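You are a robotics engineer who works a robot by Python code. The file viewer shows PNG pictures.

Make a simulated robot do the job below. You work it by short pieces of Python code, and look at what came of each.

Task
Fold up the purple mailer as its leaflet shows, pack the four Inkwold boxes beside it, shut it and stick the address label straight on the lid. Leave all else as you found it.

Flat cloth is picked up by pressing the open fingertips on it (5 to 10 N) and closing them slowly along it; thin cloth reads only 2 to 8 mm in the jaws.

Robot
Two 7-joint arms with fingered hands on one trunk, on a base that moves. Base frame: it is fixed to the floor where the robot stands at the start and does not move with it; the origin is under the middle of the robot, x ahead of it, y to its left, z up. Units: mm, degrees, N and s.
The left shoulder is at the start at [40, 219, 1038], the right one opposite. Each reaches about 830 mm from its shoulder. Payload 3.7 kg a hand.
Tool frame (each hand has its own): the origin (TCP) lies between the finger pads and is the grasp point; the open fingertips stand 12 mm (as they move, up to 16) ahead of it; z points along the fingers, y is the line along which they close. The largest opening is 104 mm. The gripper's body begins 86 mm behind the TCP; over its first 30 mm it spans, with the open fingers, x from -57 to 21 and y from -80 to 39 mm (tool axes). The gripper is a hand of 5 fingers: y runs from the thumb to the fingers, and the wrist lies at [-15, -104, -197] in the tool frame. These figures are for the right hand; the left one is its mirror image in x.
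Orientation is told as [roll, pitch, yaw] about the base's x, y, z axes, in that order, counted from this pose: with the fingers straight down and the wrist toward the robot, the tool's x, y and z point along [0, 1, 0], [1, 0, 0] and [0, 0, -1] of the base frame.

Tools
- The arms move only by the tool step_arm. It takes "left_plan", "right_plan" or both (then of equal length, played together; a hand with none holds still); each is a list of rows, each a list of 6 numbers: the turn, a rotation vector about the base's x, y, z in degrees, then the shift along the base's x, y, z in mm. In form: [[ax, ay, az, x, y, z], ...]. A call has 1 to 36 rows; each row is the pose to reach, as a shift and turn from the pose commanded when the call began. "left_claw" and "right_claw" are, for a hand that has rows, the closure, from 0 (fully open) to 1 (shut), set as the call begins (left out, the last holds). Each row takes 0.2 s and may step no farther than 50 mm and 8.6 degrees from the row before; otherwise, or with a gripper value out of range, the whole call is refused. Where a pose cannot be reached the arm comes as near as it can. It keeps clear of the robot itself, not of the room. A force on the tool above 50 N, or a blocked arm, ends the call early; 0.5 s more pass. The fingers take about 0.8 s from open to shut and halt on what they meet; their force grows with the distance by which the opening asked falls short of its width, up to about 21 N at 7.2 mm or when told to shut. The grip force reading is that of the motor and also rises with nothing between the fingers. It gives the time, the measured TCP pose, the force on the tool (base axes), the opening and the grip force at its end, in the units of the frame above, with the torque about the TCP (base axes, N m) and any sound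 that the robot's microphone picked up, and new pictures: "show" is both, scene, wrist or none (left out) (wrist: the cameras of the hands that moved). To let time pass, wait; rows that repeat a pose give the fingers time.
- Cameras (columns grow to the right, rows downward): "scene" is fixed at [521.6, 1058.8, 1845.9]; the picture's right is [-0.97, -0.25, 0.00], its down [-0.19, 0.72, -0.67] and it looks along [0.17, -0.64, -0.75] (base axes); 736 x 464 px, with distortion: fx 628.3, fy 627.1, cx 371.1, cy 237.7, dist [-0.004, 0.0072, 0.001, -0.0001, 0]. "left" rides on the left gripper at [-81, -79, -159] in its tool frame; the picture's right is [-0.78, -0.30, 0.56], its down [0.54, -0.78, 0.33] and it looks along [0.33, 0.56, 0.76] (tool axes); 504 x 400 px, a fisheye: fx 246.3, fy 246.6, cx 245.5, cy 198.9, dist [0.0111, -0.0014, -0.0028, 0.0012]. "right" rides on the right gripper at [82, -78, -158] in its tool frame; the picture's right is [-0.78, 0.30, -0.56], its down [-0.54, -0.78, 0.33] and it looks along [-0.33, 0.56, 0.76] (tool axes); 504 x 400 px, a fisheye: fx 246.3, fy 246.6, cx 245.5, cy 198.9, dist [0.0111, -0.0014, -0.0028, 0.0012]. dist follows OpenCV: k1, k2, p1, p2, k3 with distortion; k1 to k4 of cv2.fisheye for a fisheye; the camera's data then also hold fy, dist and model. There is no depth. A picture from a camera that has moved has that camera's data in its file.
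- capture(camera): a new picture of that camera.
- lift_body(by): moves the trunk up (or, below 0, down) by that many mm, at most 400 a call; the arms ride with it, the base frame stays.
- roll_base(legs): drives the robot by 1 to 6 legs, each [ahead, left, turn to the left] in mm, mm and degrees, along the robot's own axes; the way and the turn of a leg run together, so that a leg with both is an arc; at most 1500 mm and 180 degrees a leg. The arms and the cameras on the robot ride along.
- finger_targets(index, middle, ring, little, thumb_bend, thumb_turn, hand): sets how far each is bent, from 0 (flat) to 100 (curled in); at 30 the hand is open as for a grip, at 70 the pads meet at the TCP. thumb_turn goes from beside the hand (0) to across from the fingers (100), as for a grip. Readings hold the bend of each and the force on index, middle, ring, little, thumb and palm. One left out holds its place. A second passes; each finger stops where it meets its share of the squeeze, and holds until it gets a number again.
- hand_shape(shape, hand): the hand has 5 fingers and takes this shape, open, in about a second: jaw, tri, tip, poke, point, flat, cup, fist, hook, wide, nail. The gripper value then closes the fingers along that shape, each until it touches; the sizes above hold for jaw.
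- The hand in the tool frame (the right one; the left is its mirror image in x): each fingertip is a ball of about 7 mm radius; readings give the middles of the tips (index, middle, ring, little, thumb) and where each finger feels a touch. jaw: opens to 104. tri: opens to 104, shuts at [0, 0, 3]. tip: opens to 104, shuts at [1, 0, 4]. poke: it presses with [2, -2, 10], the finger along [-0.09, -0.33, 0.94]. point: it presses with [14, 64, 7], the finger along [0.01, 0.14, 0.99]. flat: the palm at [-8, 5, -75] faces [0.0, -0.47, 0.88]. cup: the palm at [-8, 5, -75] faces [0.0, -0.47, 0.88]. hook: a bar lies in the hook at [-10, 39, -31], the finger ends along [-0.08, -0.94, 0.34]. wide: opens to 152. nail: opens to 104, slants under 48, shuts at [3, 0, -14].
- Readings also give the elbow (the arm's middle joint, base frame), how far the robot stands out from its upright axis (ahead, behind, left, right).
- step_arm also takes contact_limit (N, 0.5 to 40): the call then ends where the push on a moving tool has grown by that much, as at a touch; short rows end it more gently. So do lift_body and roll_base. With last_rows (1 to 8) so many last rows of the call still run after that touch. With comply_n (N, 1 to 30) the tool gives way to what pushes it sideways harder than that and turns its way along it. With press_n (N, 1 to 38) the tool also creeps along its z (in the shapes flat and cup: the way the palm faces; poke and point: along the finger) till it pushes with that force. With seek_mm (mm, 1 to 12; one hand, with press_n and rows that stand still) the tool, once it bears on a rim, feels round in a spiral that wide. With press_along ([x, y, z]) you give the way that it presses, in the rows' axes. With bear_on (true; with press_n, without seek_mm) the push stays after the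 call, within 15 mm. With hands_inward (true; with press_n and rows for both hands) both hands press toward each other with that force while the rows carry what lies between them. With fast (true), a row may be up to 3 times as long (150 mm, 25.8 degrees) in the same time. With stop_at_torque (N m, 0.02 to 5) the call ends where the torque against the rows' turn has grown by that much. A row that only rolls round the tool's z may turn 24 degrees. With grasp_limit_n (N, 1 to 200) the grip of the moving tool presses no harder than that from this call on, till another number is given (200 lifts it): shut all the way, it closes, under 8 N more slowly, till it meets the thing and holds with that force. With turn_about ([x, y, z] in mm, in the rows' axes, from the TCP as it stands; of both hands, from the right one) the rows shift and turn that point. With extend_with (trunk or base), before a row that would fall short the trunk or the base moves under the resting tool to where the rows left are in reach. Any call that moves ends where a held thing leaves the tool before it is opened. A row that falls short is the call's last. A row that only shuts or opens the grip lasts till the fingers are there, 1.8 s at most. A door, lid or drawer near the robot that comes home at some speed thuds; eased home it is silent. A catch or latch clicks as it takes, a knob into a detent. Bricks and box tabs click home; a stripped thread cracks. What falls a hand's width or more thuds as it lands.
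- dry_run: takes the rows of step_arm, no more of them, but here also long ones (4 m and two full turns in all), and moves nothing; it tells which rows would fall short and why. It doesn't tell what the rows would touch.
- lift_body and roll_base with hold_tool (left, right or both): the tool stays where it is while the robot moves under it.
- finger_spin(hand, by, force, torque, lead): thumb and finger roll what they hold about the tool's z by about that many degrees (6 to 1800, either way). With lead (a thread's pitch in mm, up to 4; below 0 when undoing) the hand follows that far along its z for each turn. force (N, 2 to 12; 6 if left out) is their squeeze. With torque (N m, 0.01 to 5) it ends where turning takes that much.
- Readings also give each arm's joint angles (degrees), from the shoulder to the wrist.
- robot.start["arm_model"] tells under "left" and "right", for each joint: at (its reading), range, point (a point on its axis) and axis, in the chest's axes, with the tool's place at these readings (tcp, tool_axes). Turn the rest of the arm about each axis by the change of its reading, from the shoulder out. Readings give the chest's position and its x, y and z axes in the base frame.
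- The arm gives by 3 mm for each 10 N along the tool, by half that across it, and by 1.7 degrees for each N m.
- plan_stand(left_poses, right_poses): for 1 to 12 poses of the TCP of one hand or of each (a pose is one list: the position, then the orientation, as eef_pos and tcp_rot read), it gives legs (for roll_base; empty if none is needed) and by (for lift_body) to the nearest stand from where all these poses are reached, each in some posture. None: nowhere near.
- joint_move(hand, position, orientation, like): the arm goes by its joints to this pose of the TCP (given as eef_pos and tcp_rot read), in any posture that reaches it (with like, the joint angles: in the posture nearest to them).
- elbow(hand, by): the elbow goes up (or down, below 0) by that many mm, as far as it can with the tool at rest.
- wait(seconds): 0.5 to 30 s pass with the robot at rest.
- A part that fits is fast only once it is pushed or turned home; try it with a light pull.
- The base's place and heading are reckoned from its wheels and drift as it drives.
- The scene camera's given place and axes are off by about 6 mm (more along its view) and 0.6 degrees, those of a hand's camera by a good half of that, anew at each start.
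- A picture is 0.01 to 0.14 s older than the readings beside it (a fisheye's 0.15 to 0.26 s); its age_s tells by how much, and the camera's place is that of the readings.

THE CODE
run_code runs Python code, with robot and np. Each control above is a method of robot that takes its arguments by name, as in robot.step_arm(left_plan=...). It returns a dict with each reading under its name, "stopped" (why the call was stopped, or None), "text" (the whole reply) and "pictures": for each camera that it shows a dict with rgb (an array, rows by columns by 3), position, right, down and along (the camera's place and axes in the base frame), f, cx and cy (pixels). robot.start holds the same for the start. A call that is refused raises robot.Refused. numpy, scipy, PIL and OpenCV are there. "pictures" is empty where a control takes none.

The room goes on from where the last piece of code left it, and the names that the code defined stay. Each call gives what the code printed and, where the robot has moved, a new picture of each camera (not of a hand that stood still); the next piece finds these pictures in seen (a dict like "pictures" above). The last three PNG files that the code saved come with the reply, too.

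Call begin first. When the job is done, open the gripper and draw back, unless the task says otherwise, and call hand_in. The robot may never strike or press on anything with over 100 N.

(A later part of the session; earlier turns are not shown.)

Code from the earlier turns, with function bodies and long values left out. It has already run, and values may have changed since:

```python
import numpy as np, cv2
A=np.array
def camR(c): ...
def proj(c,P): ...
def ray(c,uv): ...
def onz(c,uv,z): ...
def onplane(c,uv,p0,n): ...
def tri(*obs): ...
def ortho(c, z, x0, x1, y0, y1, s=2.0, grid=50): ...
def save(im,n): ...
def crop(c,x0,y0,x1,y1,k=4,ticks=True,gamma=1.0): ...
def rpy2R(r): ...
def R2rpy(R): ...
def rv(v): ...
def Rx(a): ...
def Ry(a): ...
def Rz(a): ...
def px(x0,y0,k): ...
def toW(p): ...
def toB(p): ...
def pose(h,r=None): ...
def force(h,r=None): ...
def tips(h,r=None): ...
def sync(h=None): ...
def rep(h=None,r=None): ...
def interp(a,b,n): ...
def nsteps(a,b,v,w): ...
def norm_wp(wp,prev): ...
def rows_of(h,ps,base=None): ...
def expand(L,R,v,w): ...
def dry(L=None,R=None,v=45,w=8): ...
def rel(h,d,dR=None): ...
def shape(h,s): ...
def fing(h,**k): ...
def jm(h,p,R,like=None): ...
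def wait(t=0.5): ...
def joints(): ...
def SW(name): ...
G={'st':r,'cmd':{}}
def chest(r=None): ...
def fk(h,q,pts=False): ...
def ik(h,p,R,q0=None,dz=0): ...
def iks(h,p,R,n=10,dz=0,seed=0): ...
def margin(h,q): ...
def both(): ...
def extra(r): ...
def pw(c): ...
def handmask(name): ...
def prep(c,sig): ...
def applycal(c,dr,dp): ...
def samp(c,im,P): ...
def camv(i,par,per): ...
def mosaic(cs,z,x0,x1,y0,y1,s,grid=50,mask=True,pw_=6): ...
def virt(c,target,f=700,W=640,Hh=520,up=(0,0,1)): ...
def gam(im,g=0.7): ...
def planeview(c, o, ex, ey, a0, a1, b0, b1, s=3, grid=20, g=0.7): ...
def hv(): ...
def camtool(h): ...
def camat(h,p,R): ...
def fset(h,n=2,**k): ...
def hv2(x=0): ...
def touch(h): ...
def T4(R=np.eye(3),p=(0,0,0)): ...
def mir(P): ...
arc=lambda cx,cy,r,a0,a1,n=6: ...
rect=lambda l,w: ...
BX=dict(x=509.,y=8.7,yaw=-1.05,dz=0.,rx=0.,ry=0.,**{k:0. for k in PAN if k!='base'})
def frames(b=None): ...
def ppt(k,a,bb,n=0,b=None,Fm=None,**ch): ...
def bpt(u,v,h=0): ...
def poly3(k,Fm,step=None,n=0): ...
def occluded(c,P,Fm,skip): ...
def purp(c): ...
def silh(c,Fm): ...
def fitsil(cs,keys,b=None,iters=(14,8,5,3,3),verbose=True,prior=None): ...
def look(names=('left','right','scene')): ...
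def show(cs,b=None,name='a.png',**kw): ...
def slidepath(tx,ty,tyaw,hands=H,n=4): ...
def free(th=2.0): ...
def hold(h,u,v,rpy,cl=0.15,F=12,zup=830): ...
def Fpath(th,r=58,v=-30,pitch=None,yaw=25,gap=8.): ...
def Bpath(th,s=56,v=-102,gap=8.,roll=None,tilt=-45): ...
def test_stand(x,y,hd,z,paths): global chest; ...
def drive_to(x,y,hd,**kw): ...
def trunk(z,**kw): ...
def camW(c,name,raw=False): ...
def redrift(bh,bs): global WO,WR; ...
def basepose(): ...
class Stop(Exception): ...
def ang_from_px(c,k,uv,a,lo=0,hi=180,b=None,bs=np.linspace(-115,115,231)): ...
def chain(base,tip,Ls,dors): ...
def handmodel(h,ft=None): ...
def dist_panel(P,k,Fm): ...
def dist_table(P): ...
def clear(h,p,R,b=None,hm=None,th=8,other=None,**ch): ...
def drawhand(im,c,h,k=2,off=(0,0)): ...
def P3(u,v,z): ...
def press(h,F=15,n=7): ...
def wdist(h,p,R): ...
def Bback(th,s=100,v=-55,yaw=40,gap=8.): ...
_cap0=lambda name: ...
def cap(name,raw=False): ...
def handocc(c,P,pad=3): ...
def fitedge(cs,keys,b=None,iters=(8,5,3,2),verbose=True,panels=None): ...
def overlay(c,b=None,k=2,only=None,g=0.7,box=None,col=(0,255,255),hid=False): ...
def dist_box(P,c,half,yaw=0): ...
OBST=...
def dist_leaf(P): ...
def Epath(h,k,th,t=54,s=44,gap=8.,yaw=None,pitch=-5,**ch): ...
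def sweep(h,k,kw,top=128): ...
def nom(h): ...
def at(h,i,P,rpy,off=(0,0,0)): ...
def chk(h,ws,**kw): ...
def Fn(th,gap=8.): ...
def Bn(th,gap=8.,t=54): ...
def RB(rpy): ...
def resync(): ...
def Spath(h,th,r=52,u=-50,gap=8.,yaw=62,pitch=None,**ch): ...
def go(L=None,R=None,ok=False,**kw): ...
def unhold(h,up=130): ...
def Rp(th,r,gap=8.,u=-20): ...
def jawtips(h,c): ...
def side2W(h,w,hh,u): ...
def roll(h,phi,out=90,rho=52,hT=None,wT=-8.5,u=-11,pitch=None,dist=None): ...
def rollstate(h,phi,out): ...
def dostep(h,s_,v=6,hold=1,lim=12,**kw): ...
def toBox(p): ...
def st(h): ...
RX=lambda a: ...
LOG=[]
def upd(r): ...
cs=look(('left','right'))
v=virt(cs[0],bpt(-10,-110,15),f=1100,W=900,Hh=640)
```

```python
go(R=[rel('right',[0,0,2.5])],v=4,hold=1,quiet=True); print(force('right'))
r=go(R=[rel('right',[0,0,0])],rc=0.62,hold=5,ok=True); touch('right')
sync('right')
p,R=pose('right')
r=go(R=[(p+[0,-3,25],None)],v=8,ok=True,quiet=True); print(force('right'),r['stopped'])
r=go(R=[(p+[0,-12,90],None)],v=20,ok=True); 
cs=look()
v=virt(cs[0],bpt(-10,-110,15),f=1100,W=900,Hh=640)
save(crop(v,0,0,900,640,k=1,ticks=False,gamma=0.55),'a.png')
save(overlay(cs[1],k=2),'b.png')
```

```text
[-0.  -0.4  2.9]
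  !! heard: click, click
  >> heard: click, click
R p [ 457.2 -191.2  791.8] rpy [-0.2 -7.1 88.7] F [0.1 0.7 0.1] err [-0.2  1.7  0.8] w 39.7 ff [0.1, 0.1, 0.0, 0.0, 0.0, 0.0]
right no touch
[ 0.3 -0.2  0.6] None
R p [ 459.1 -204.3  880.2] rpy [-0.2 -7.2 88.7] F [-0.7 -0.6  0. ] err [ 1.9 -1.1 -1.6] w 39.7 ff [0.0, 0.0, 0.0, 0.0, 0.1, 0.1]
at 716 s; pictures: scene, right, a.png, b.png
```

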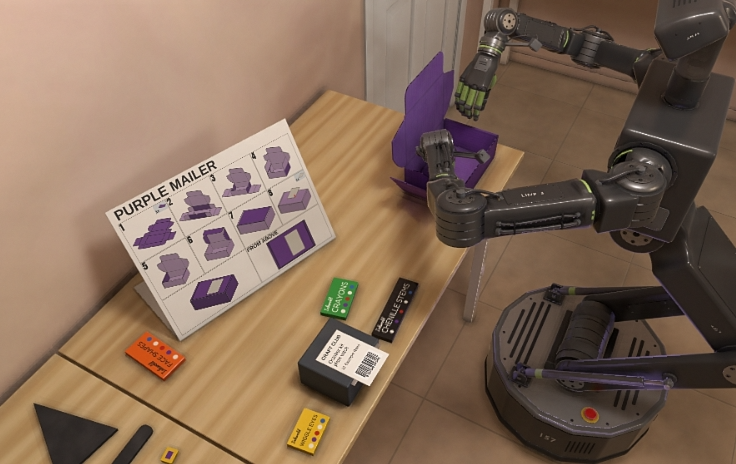

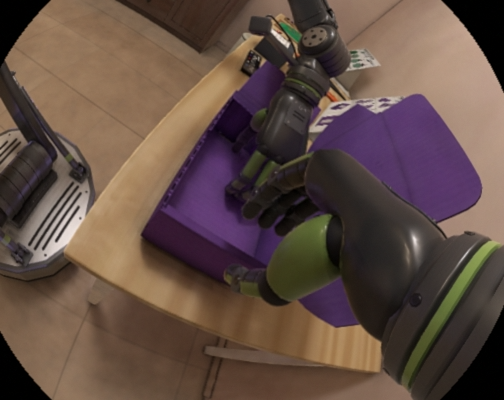

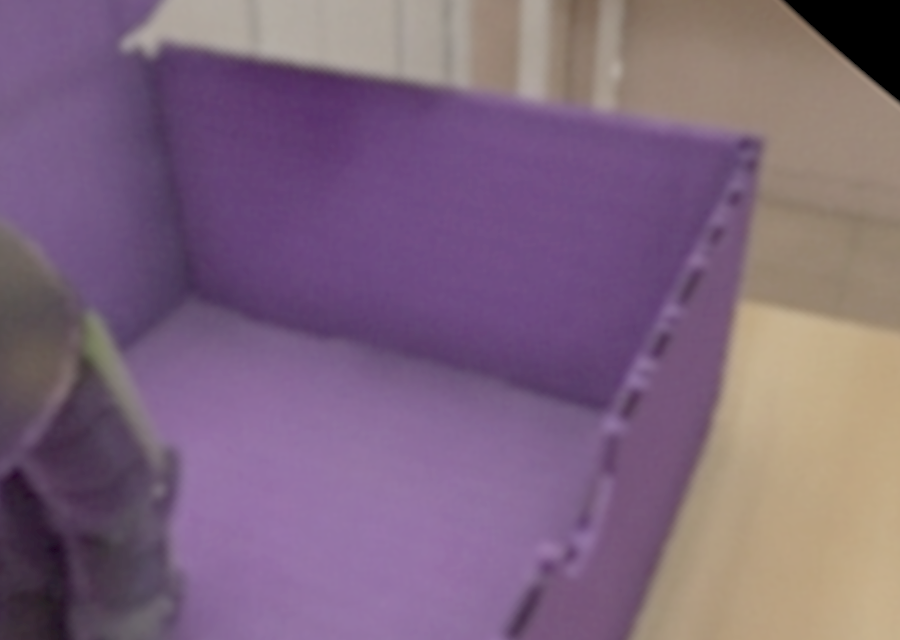

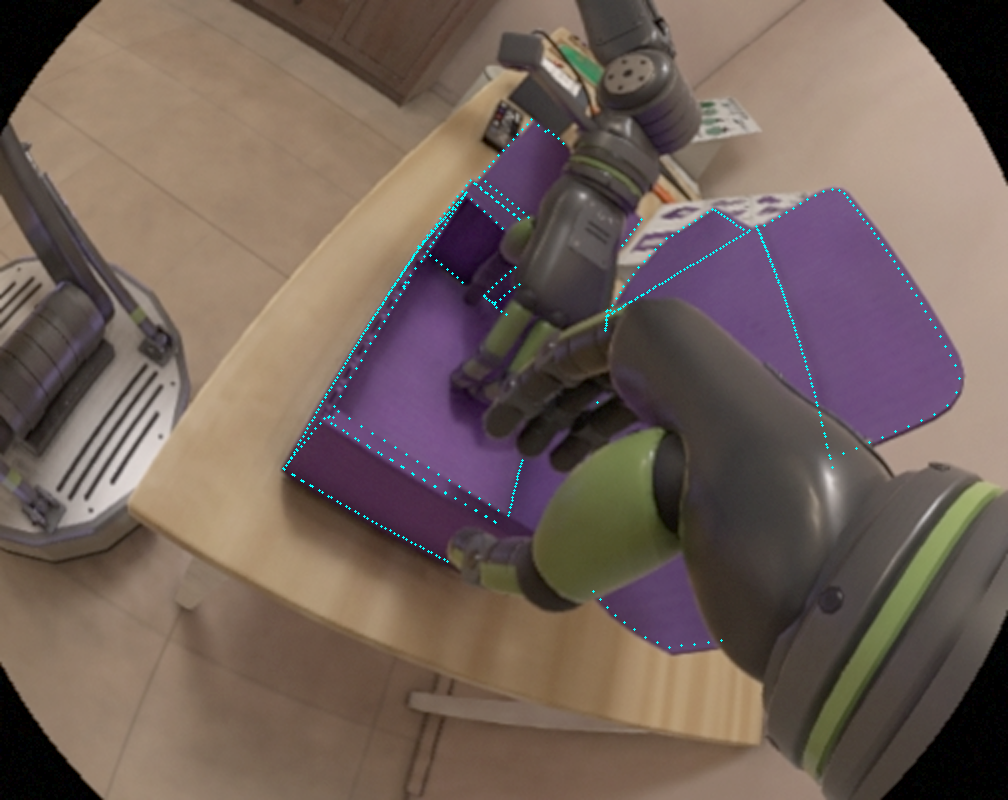

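```python
unhold('left',130)
cs=look()
b=fitedge(cs,['x','y','yaw','F','B','lid','L','R','FL','BL','Li','DL','DR','T'])
show(cs,b)
print(b)
```

```text
efit x=470.9(0.1) y=-78.8(0.2) yaw=-2.0(0.1) F=87.9(0.2) B=86.9(0.4) lid=-1.5(0.6) L=50.0(0.5) R=89.2(0.4) FL=92.6(0.4) BL=95.4(0.4) Li=6.1(1.2) DL=2.2(0.9) DR=1.7(2.3) T=1.1(1.0) med 0.46 n 1090
{'x': 470.89305579225567, 'y': -78.77844081900425, 'yaw': -2.0205692622791824, 'dz': 0, 'rx': 0, 'ry': 0, 'F': 87.86562095661922, 'B': 86.92635946206475, 'FL': 92.6317206437339, 'FR': 94.79088602045012, 'BL': 95.44833251677773, 'BR': 94.71114356789705, 'lid': -1.5435045470696498, 'DL': 2.203652439068344, 'DR': 1.7068533555491312, 'T': 1.0753214624815937, 'L': 49.99573089301413, 'R': 89.18437217409156, 'Lb': 0, 'Rb': 90, 'Li': 6.080448075917414, 'Ri': 90}
at 720 s; pictures: scene, left, a.png, b.png, c.png
```

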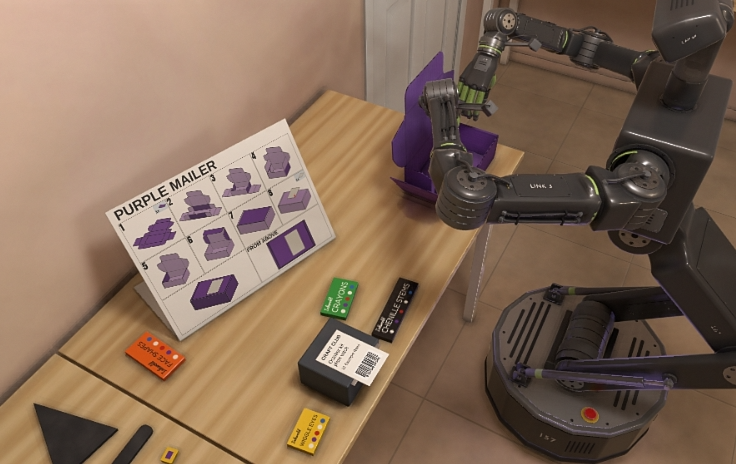

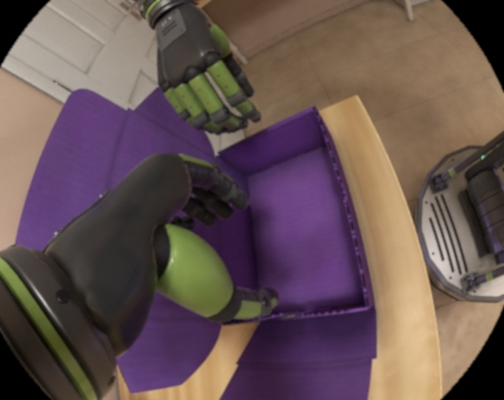

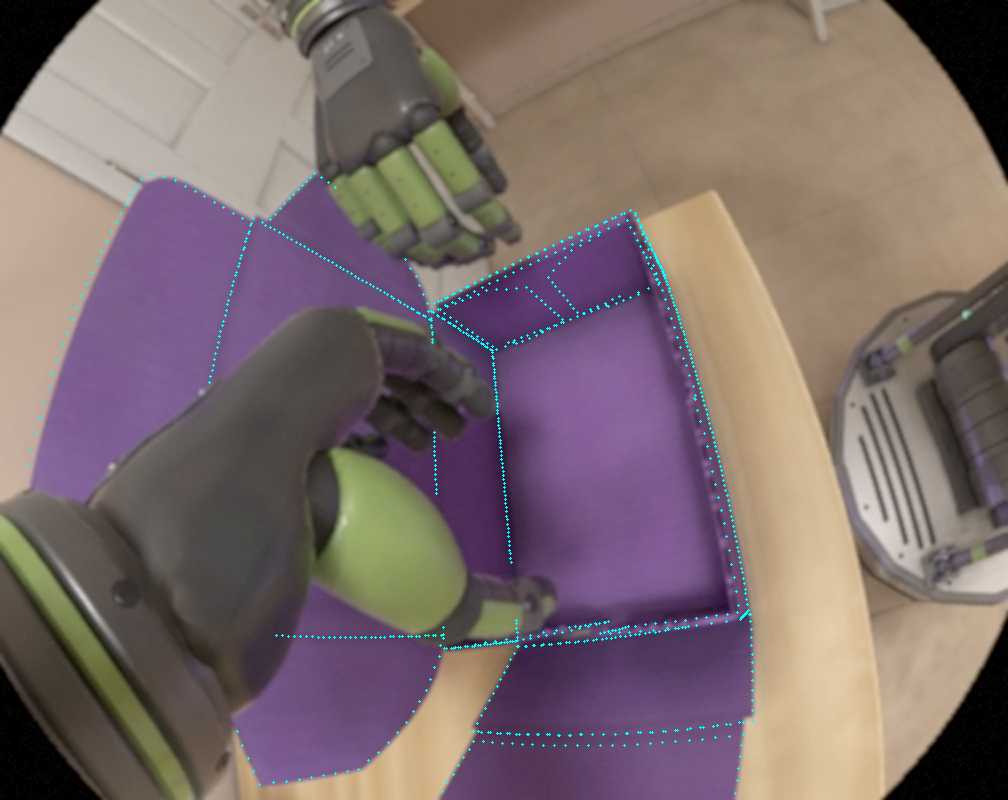

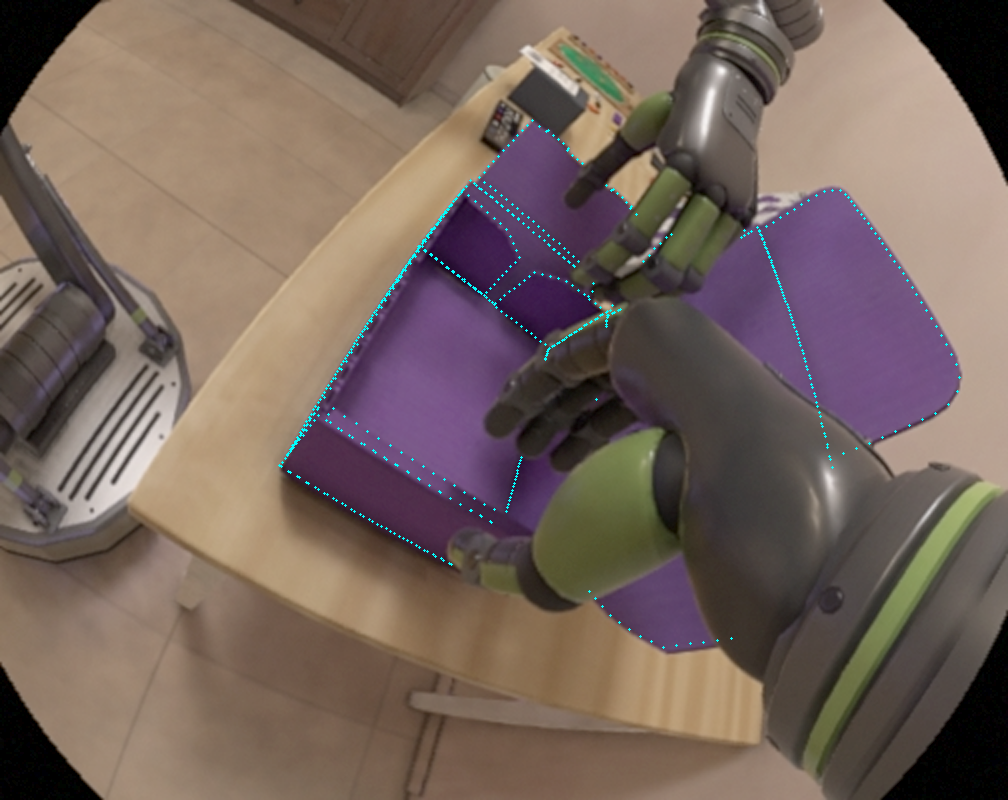

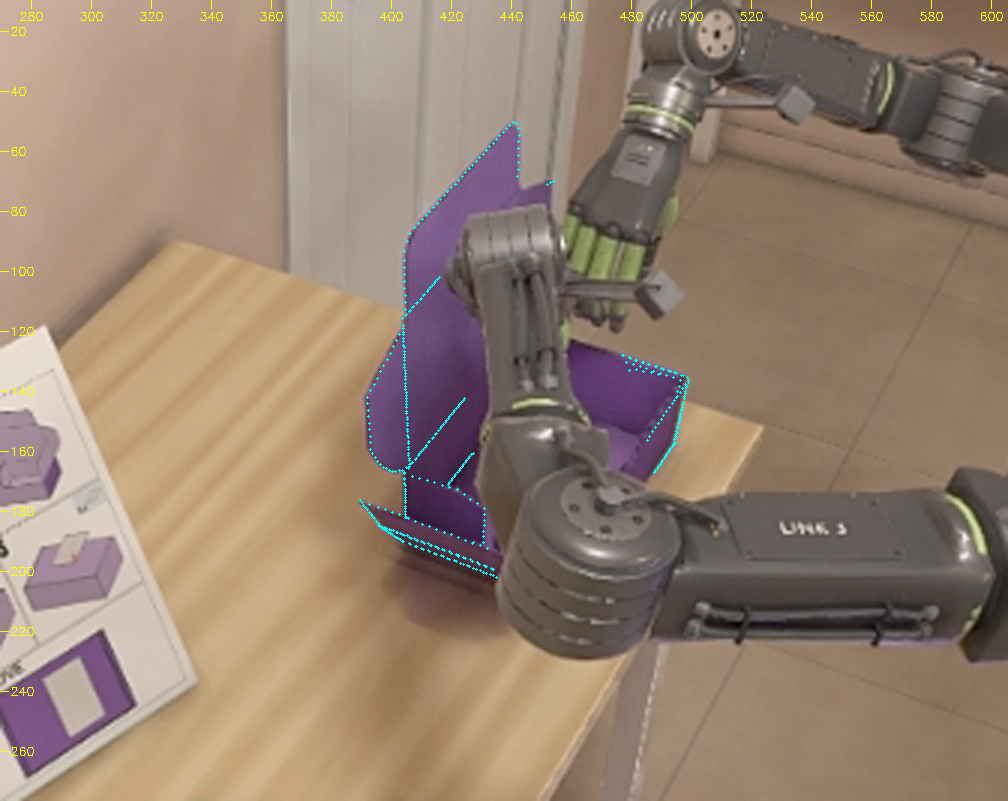

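```python
BX.update(x=b['x'],y=b['y'],yaw=b['yaw'],F=88.5,B=87,L=50.5,Li=5,R=89.5,FL=92.6,BL=95.4)
print(OBST)
for h in ('left','right'): print(h,pose(h)[0],G['st'][h+'_joint angles'])
```

```text
{'disp': (array([447., 565., 800.]), array([68., 58., 42.]), -1), 'chen': (array([405., 378., 768.]), array([25., 85.,  9.]), -5), 'cray': (array([527., 408., 768.]), array([30., 52.,  9.]), -13)}
left [468.4 -28.8 904.1] [100.0, 40.3, -94.0, 102.0, 108.5, -54.8, -17.4]
right [ 459.7 -204.7  879.9] [62.3, 43.1, -47.8, 98.8, 101.9, -81.0, -41.1]
at 720 s; pictures: none, as the robot has not moved
```

```python
for out,pitch in [(48,-62),(48,-56),(48,-52),(60,-56),(75,-56),(90,-56)]:
    w_,c,pt=roll('left',0,out=out,pitch=pitch,dist=84)
    hm=handmodel('left',jawtips('left',c))
    q=ik('left',*w_,q0=[90,30,-75,110,75,-95,70])
    print(out,pitch,w_[0].round(0),'wrist',(w_[0]+w_[1]@A([15,-104,-197])).round(0),'cam',(w_[0]+w_[1]@A([-81,-79,-159])).round(0),round(wdist('left',*w_)),clear('left',*w_,b=rollstate('left',0,max(out,50)),hm=hm,th=25),q)
wh=(P3(-8,-48,775),RB([0,0,75]))
print(clear('right',*wh,hm=handmodel('right',jawtips('right',0.35)),th=20), wdist('right',*wh))
wh=(P3(-8,-40,775),RB([0,0,75]))
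print(clear('right',*wh,hm=handmodel('right',jawtips('right',0.35)),th=20), wdist('right',*wh))
```

```text
48 -62 [468. 155. 819.] wrist [491. 377. 820.] cam [393. 335. 824.] 552 Li~middle3:-0 Li~middle2:-0 Li~ring2:3 table~thumb3:13 table~thumb2:17 table~wrist:17 CRAY~wrist:1 (array([ 60.7,  54. , -87.7,  58.3,   6.1,  91. ,  62.6]), np.float64(0.005128984951180042))
48 -56 [468. 158. 822.] wrist [491. 379. 846.] cam [393. 337. 845.] 542 Li~middle3:-2 Li~middle2:-2 Li~ring3:1 table~thumb3:17 table~thumb2:23 (array([ 65.2,  56.6, -91. ,  62.3,   2.8,  86.8,  64.1]), np.float64(0.0038949228727076157))
48 -52 [468. 160. 824.] wrist [491. 379. 863.] cam [394. 337. 859.] 536 Li~middle3:-3 Li~middle2:-3 Li~ring3:-1 table~thumb3:21 (array([ 68.1,  58.2, -92.7,  64.8,   0.1,  84.1,  65.7]), np.float64(0.003298217016129739))
60 -56 [467. 137. 839.] wrist [490. 358. 863.] cam [393. 316. 863.] 526 Li~middle3:-3 Li~middle2:-3 Li~ring2:-0 (array([ 66.1,  57.9, -89.2,  68.6,   1.9,  81.7,  66.4]), np.float64(0.015860678651728126))
75 -56 [466. 106. 854.] wrist [489. 327. 878.] cam [392. 285. 878.] 508 Li~middle3:-0 Li~index3:0 Li~middle2:1 (array([ 69.1,  58.1, -91.5,  75.1,   3.2,  75.4,  67. ]), np.float64(0.002108794999862511))
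90 -56 [465.  72. 861.] wrist [488. 293. 885.] cam [390. 251. 884.] 493 Li~middle3:-0 Li~index3:0 Li~ring3:2 (array([ 70.2,  56.9, -92. ,  79.9,   3.7,  69.3,  67.1]), np.float64(0.0017514826569636835))
base~middle3:1 base~index3:2 base~thumb3:2 FR~thumb1:7 FR~thumb3:9 FR~thumb2:9 R~thumb1:14 R~thumb3:16 R~thumb2:16 Rb~thumb1:8 Rb~thumb2:12 Ri~thumb1:7 Ri~thumb3:9 Ri~thumb2:9 table~middle3:3 table~index3:4 table~thumb3:5 413.79989546280655
base~middle3:1 base~index3:2 base~thumb3:2 FR~thumb1:15 FR~thumb3:17 FR~thumb2:17 Rb~thumb1:16 Rb~thumb2:20 Ri~thumb1:15 Ri~thumb3:17 Ri~thumb2:17 table~middle3:3 table~index3:4 table~thumb3:5 415.44055180193226
at 720 s; pictures: none, as the robot has not moved
```

```python
print([ (j['range']) for j in robot.start['arm_model']['left']['joints']] if 'joints' in robot.start['arm_model']['left'] else robot.start['arm_model']['left'].keys())
w0,c0,_=roll('left',0,out=44,pitch=-54,dist=84)
p,R=pose('left')
wa=(A([455,60,975.]),RB([0,-15,-85]))
wb=(A([460,185,950.]),RB([0,-45,-90]))
wc=(w0[0]+[0,25,15],w0[1])
chk('left',[wa,wb,wc,w0],other=True)
seq=[roll('left',**s)[0] for s in [dict(phi=0,out=90,pitch=-56,dist=84),dict(phi=45,pitch=-51,dist=83),dict(phi=90),dict(phi=150,hT=31),dict(phi=165,hT=25)]]
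print(dry(L=[wa,wb,wc,w0]+seq,v=100,w=20))
for w_ in [w0]+seq:
    print([np.round(q if not isinstance(q,tuple) else q[0]).tolist() for q in iks('left',*w_,n=12)][:6])
```

```text
dict_keys(['at', 'range', 'point', 'axis', 'slides', 'tcp', 'tool_axes'])
left clear: {}
   wrist dist 413 551
every row is in reach
left fingertips at the last pose, as now bent (base frame): [[639.0, -110.0, 787.0], [655.0, -115.0, 788.0], [670.0, -119.0, 791.0], [685.0, -123.0, 803.0], [665.0, -33.0, 786.0]]
{'stopped': None, 'text': 'every row is in reach\nleft fingertips at the last pose, as now bent (base frame): [[639.0, -110.0, 787.0], [655.0, -115.0, 788.0], [670.0, -119.0, 791.0], [685.0, -123.0, 803.0], [665.0, -33.0, 786.0]]', 'every row is in reach': '', 'left fingertips at the last pose, as now bent (base frame)': [[639.0, -110.0, 787.0], [655.0, -115.0, 788.0], [670.0, -119.0, 791.0], [685.0, -123.0, 803.0], [665.0, -33.0, 786.0]], 'pictures': {}}
[[33.0, 42.0, -19.0, 61.0, 136.0, -97.0, -90.0], [85.0, 53.0, -128.0, 61.0, -158.0, -90.0, -128.0], [55.0, 56.0, -73.0, 61.0, -9.0, 88.0, 70.0]]
[[31.0, 37.0, -18.0, 80.0, 134.0, -82.0, -79.0], [92.0, 52.0, -127.0, 80.0, -156.0, -73.0, -127.0], [56.0, 56.0, -71.0, 80.0, -9.0, 70.0, 76.0], [28.0, 26.0, -3.0, 80.0, 120.0, -92.0, -72.0]]
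[[32.0, 37.0, -24.0, 85.0, 129.0, -76.0, -76.0], [95.0, 49.0, -129.0, 85.0, -155.0, -64.0, -128.0], [59.0, 54.0, -74.0, 85.0, -13.0, 61.0, 79.0], [28.0, 24.0, -6.0, 85.0, 113.0, -88.0, -69.0]]
[[60.0, 50.0, -63.0, 94.0, 126.0, -59.0, -67.0], [114.0, 39.0, -145.0, 94.0, -161.0, -45.0, -118.0], [77.0, 52.0, -87.0, 94.0, -38.0, 51.0, 104.0], [41.0, 37.0, -31.0, 94.0, 105.0, -77.0, -57.0]]
[[74.0, 46.0, -80.0, 96.0, 108.0, -61.0, -49.0], [62.0, 43.0, -62.0, 96.0, -81.0, 71.0, 133.0], [87.0, 46.0, -97.0, 96.0, -61.0, 52.0, 126.0], [55.0, 39.0, -52.0, 96.0, 93.0, -77.0, -46.0], [45.0, 30.0, -34.0, 96.0, 83.0, -90.0, -46.0]]
[[75.0, 46.0, -82.0, 96.0, 107.0, -61.0, -49.0], [61.0, 42.0, -62.0, 96.0, -83.0, 72.0, 134.0], [87.0, 46.0, -98.0, 96.0, -64.0, 53.0, 127.0], [56.0, 40.0, -53.0, 96.0, 92.0, -78.0, -46.0], [45.0, 30.0, -34.0, 96.0, 81.0, -91.0, -47.0]]
at 720 s; pictures: scene
```

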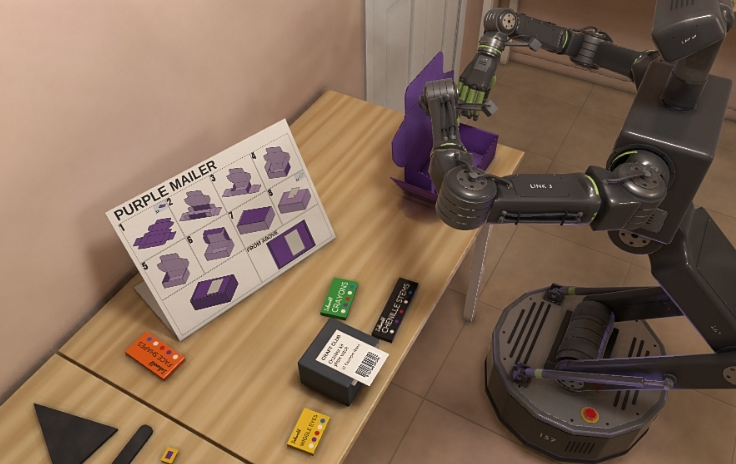

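```python
go(L=[wa,wb],v=30,w=6,lc=c0); print(G['st']['left_joint angles'],G['st']['left_elbow'])
wh=(P3(-8,-40,775),RB([0,0,75]))
ws=[(wh[0]+[0,0,115],wh[1]),(wh[0]+[0,0,12],wh[1])]
go(R=[rel('right',[0,0,10])],rc=0.35,hold=3,quiet=True)
chk('right',ws,other=True)
go(R=ws[:1],v=25,w=5); go(R=ws[1:],v=15)
print(G['st']['right_joint angles'])
```

```text
L p [459.7 185.3 949.3] rpy [  0.5 -44.9 -92.2] F [-0.9  0.3  0. ] err [-0.3  0.3 -0.7] w 66.5 ff [0.0, 0.1, 0.1, 0.0, 0.0, 0.0]
[67.1, 66.5, -63.5, 77.1, 161.6, -83.3, -86.3] [472.2, 372.4, 1002.6]
right clear: {}
   wrist dist 409 424
R p [ 458.9 -118.   891.4] rpy [ 0.   0.2 73.1] F [ 0.5 -0.8  0.4] err [-2.6  0.5  1.4] w 66.8 ff [0.1, 0.0, 0.0, 0.0, 0.0, 0.1]
R p [ 460.  -118.   785.9] rpy [ 0.1  0.1 73.1] F [ 0.3 -0.9  0.4] err [-1.5  0.4 -1.1] w 66.8 ff [0.0, 0.0, 0.1, 0.0, 0.0, 0.0]
[58.4, 33.2, -60.6, 103.3, 75.1, -69.3, -14.2]
at 728 s; pictures: scene, right, left
```

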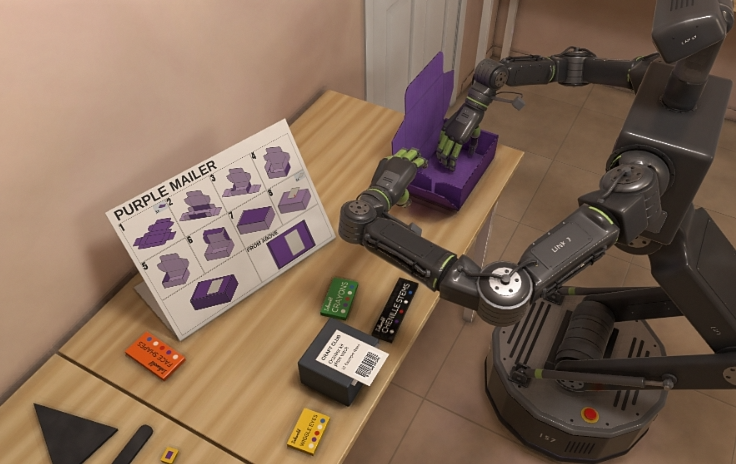

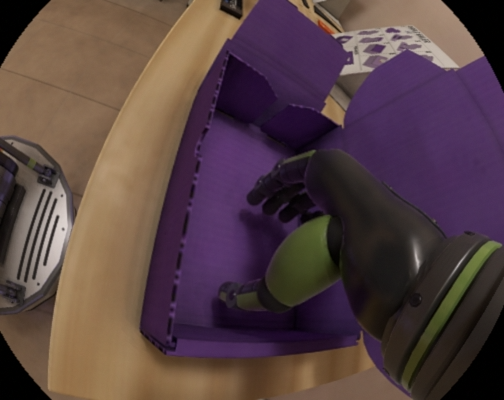

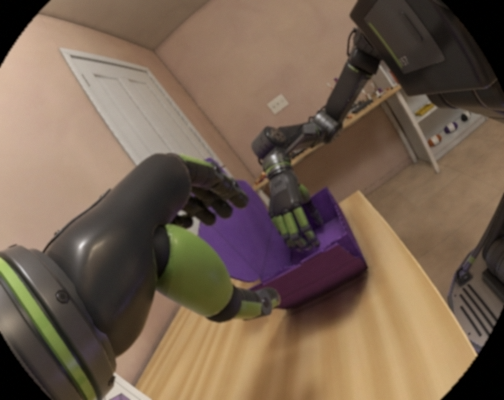

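```python
for v_ in (-40,-44):
  wh=(P3(-8,v_,775),RB([0,0,75]))
  for phi in (60,75,90,105,120):
    d=clear('right',*wh,b=rollstate('left',phi,90),hm=handmodel('right',jawtips('right',0.35)),th=35)
    print(v_,phi,[s for s in str(d).split() if s.startswith('L')][:4])
```

```text
-40 60 []
-40 75 []
-40 90 ['Li~middle1:28', 'Li~middle2:29', 'Li~index1:32']
-40 105 ['Li~middle1:21', 'Li~middle2:21', 'Li~ring1:27']
-40 120 ['Li~middle2:29', 'Li~middle1:29', 'Li~index2:34']
-44 60 []
-44 75 []
-44 90 ['Li~middle1:31', 'Li~middle2:32']
-44 105 ['Li~middle1:25', 'Li~middle2:25', 'Li~ring1:31']
-44 120 ['Li~middle1:33', 'Li~middle2:33']
at 728 s; pictures: none, as the robot has not moved
```

```python
go(R=[rel('right',[0,0,-16])],v=5,contact_limit=3)
press('right',19,8)
chk('left',[wc,w0],other=True)
go(L=[wc],v=20,w=5); print(G['st']['left_joint angles'],G['st']['left_elbow'])
go(L=[w0],v=8,hold=1); touch('left')
cs=look()
show(cs)
```

```text
>> stopped in row 4 (right hand): the force on the tool changed by as much as was asked; the commanded pose now lies on the row's line, as far along as the tool got
R p [ 459.9 -117.   774.1] rpy [ 0.  -0.1 73.1] F [-0.7  0.3  1.1] err [0. 0. 0.] w 66.8 ff [0.0, 0.5, 0.0, 0.0, 0.0, 0.0]
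R p [ 460.1 -116.6  773.7] rpy [-0.4 -0.5 73. ] F [-0.6 -0.4 19.7] err [0. 0. 0.] w 67.2 ff [0.9, 8.1, 0.0, 0.1, 10.0, 0.0]
  right index tool [8.5, 44.1, 12.2] W [465.  -71.8 761.8]
  right middle tool [-8.4, 40.3, 11.7] W [480.1 -80.4 762.4]
  right thumb tool [3.7, -47.5, 11.6] W [ 442.8 -160.8  761.7]
left clear: {}
   wrist dist 511 552
L p [468.  192.  829.2] rpy [  0.9 -53.7 -92.5] F [-0.6 -0.4  0.9] err [-0.5  1.5 -1.5] w 66.5 ff [0.0, 0.0, 0.0, 0.0, 0.1, 0.1]
[41.6, 51.6, -39.4, 59.7, 151.8, -94.2, -97.0] [476.0, 330.3, 904.9]
L p [466.6 166.5 816.2] rpy [  0.9 -53.7 -92.5] F [-0.2 -0.7  0. ] err [-1.9  1.   0.5] w 66.5 ff [0.1, 0.0, 0.0, 0.1, 0.0, 0.0]
left no touch
at 735 s; pictures: scene, right, left, a.png, b.png, c.png
```

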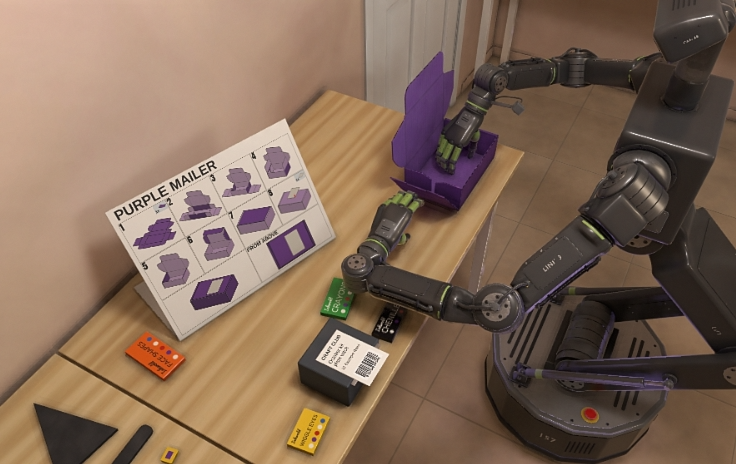

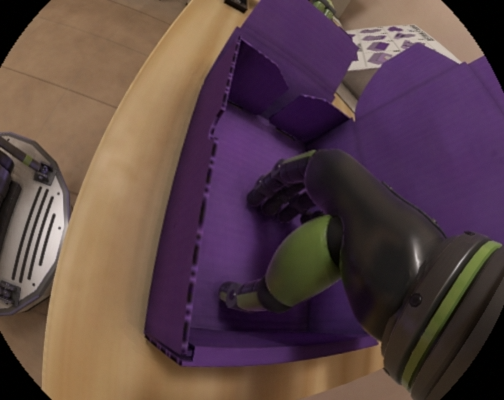

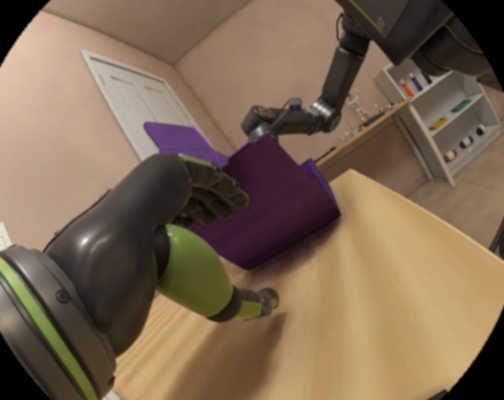

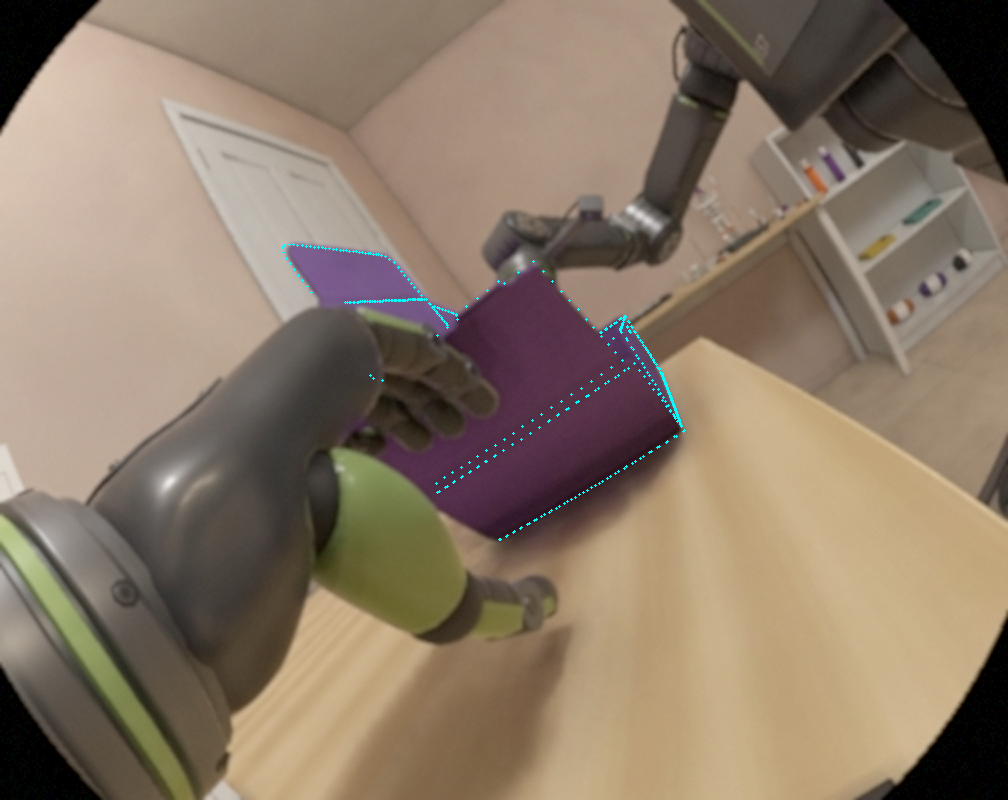

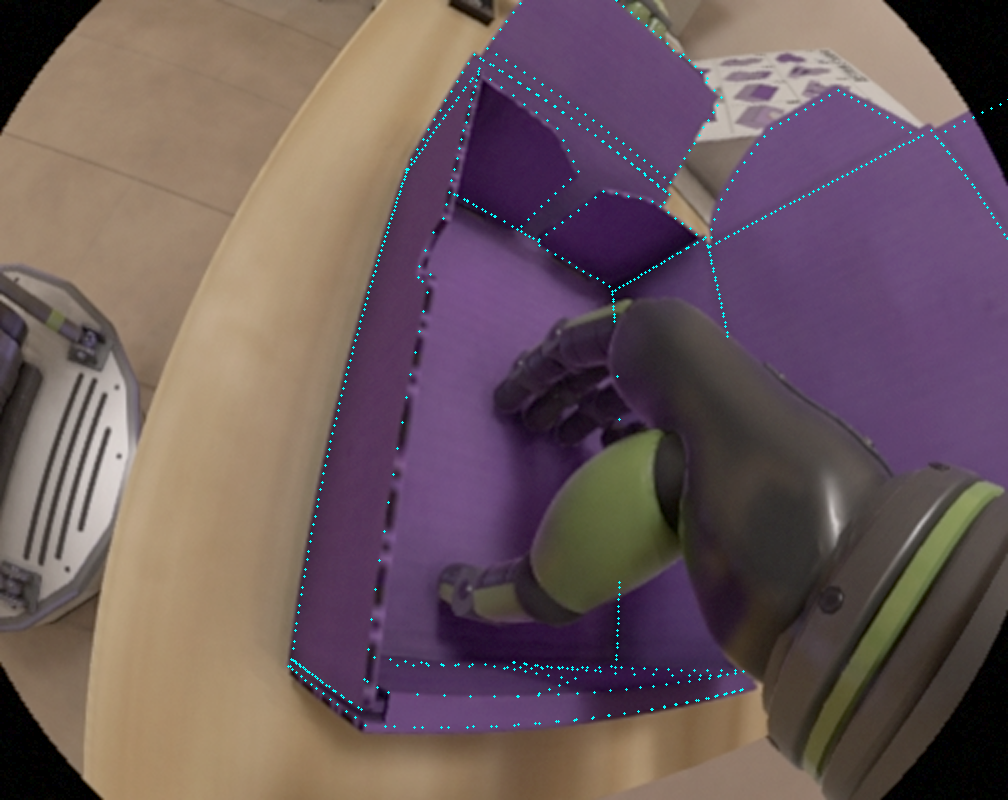

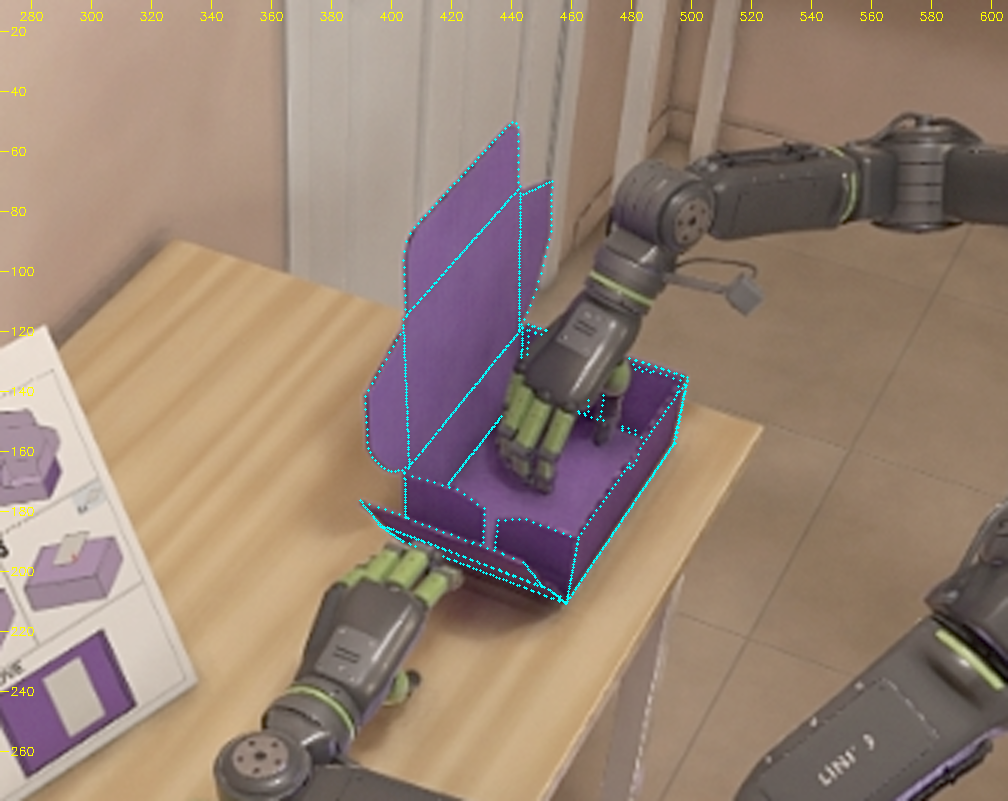

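```python
h='left'
for s in [dict(phi=0,out=60,pitch=-55,dist=84),dict(phi=0,out=75,pitch=-56,dist=84),dict(phi=0,out=90,pitch=-57,dist=84),dict(phi=15,pitch=-56,dist=84),dict(phi=30,pitch=-54,dist=84),dict(phi=45,pitch=-51,dist=83)]:
    dostep(h,s)
touch('left'); print(force('right'))
cs=look()
show(cs,rollstate('left',45,90))
```

```text
0 60 c 0.33 F [-0.4 -0.5  0.4] ff [0.0, 0.2, 0.1, 0.0, 0.1, 0.0] w 66.5 err [ 0.4  1.6 -1.5]
0 75 c 0.33 F [ 0.2 -0.6 -0.6] ff [0.0, 0.5, 0.1, 0.0, 0.0, 0.0] w 67.1 err [-0.5 -0.9  0.3]
0 90 c 0.33 F [-1.2  1.3  0.2] ff [0.5, 0.0, 0.0, 0.0, 0.0, 0.0] w 67.7 err [-1.2  1.5 -0.3]
15 90 c 0.33 F [0.9 1.3 0.3] ff [1.2, 0.1, 0.1, 0.0, 0.0, 0.1] w 67.7 err [-0.4  1.6 -0.9]
30 90 c 0.33 F [0.2 0.5 0.3] ff [1.3, 0.0, 0.0, 0.1, 0.1, 0.0] w 67.8 err [-0.9  1.7 -0.5]
45 90 c 0.34 F [0.2 2.6 1.6] ff [0.1, 2.3, 0.1, 0.1, 0.0, 0.0] w 66.8 err [-1.1  1.5  0.9]
  left middle tool [7.6, 40.2, 11.9] W [469.   -0.6 878.3]
[-1.9 -1.3 19.5]
at 744 s; pictures: scene, left, a.png, b.png, c.png
```

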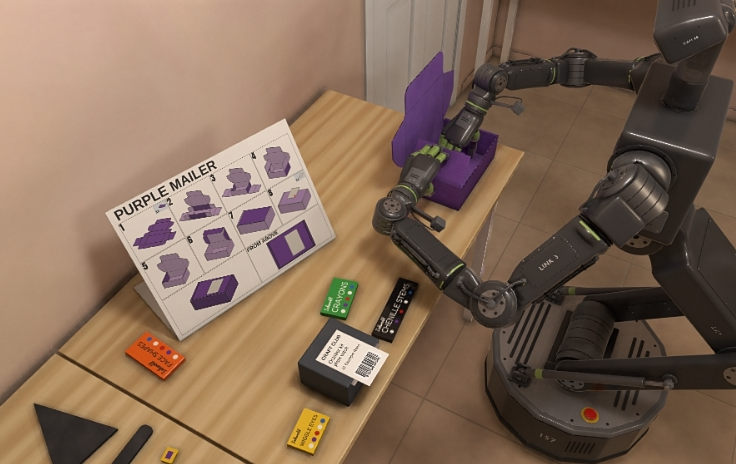

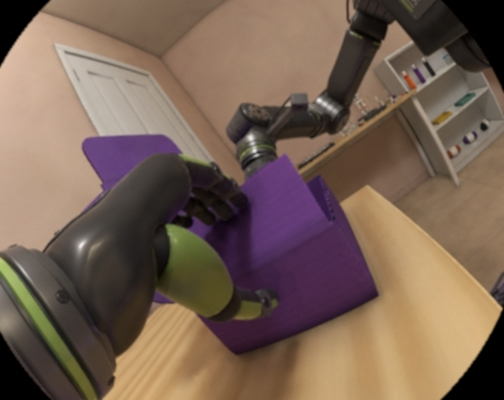

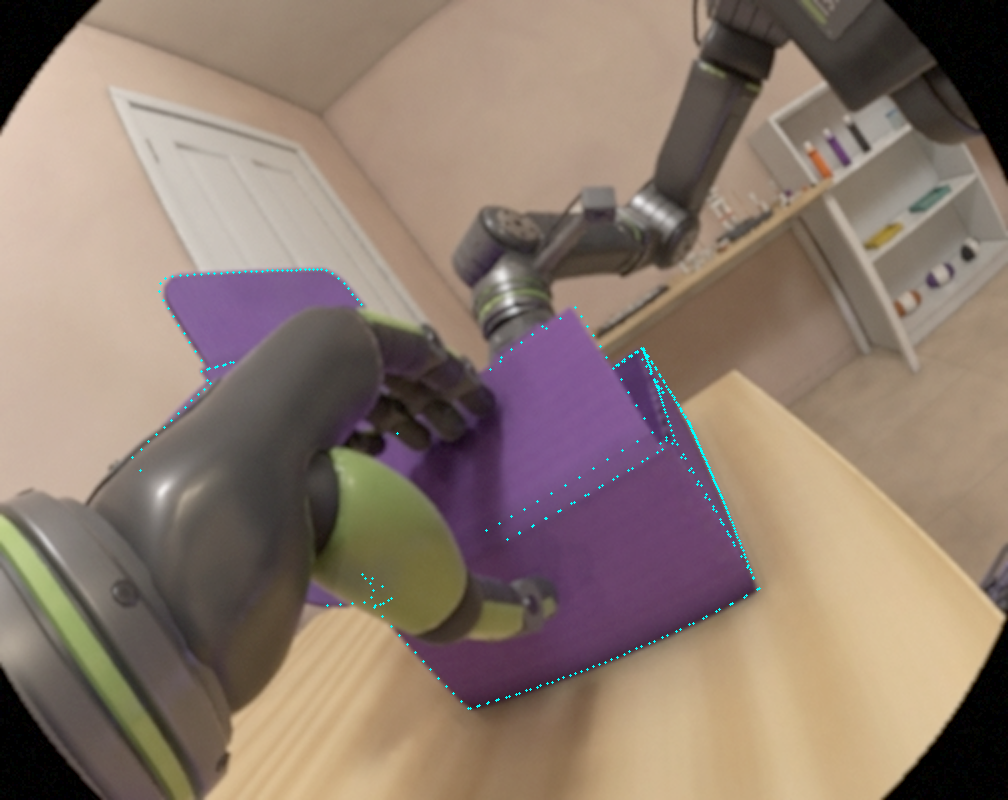

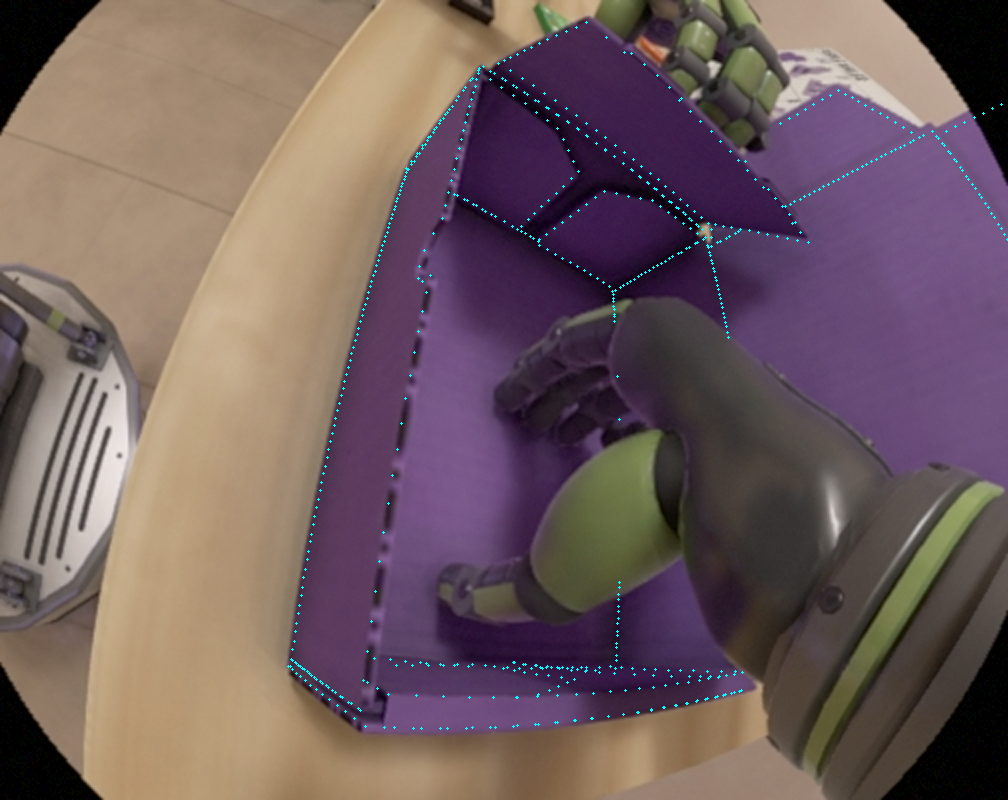

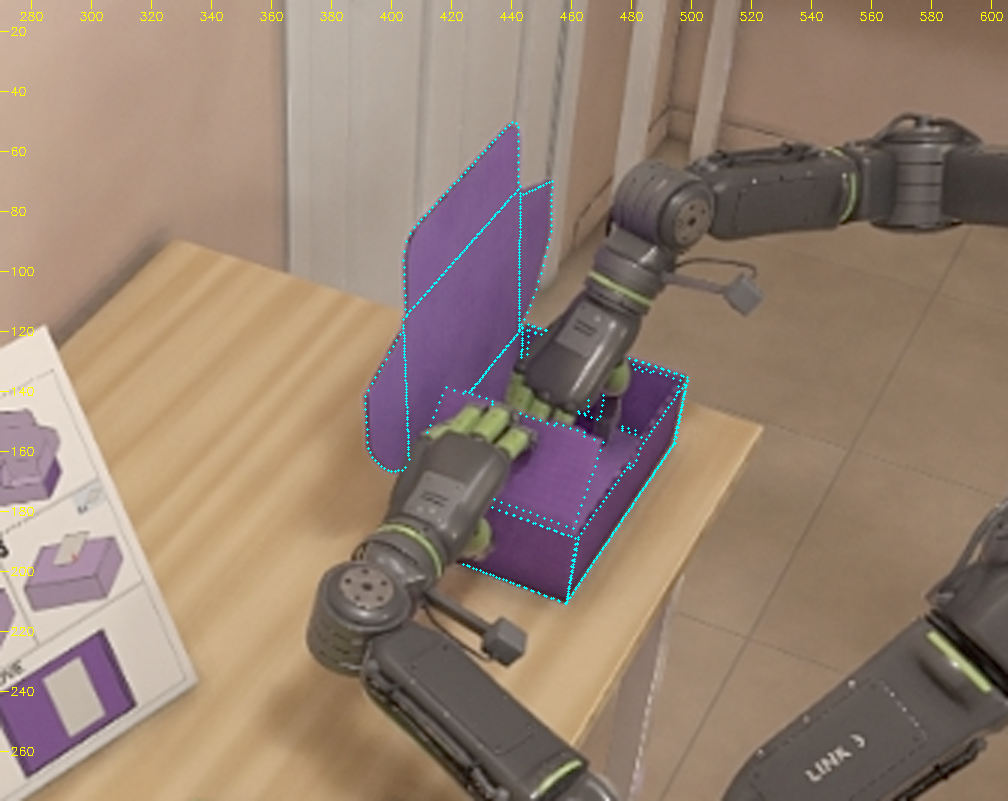

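```python
for s in [dict(phi=60),dict(phi=75),dict(phi=90),dict(phi=98),dict(phi=108)]:
    dostep(h,s,lim=9)
touch('left'); print(force('right'))
cs=look()
show(cs,rollstate('left',108,90))
```

```text
60 90 c 0.38 F [2.3 2.4 1.6] ff [0.0, 2.1, 0.0, 0.0, 0.0, 0.0] w 63.4 err [-1.1  1.2 -1.2]
75 90 c 0.41 F [0.  0.4 2.4] ff [0.0, 1.8, 0.1, 0.0, 0.0, 0.0] w 61.1 err [ 0.5  1.2 -0.1]
90 90 c 0.44 F [0.7 1.  2.7] ff [0.0, 2.0, 0.0, 0.0, 0.0, 0.1] w 58.3 err [0.7 0.4 0.9]
98 90 c 0.46 F [-0.9 -1.1  1.2] ff [0.0, 1.6, 0.0, 0.0, 0.0, 0.0] w 57.2 err [ 0.7  1.3 -1.5]
108 90 c 0.48 F [-0.1 -0.8  1.5] ff [0.0, 1.6, 0.0, 0.0, 0.0, 0.2] w 54.2 err [ 0.6  0.7 -0.4]
  left middle tool [9.0, 33.2, 12.0] W [471.4 -20.9 821.7]
[-0.6  0.8 19.4]
at 750 s; pictures: scene, left, a.png, b.png, c.png
```

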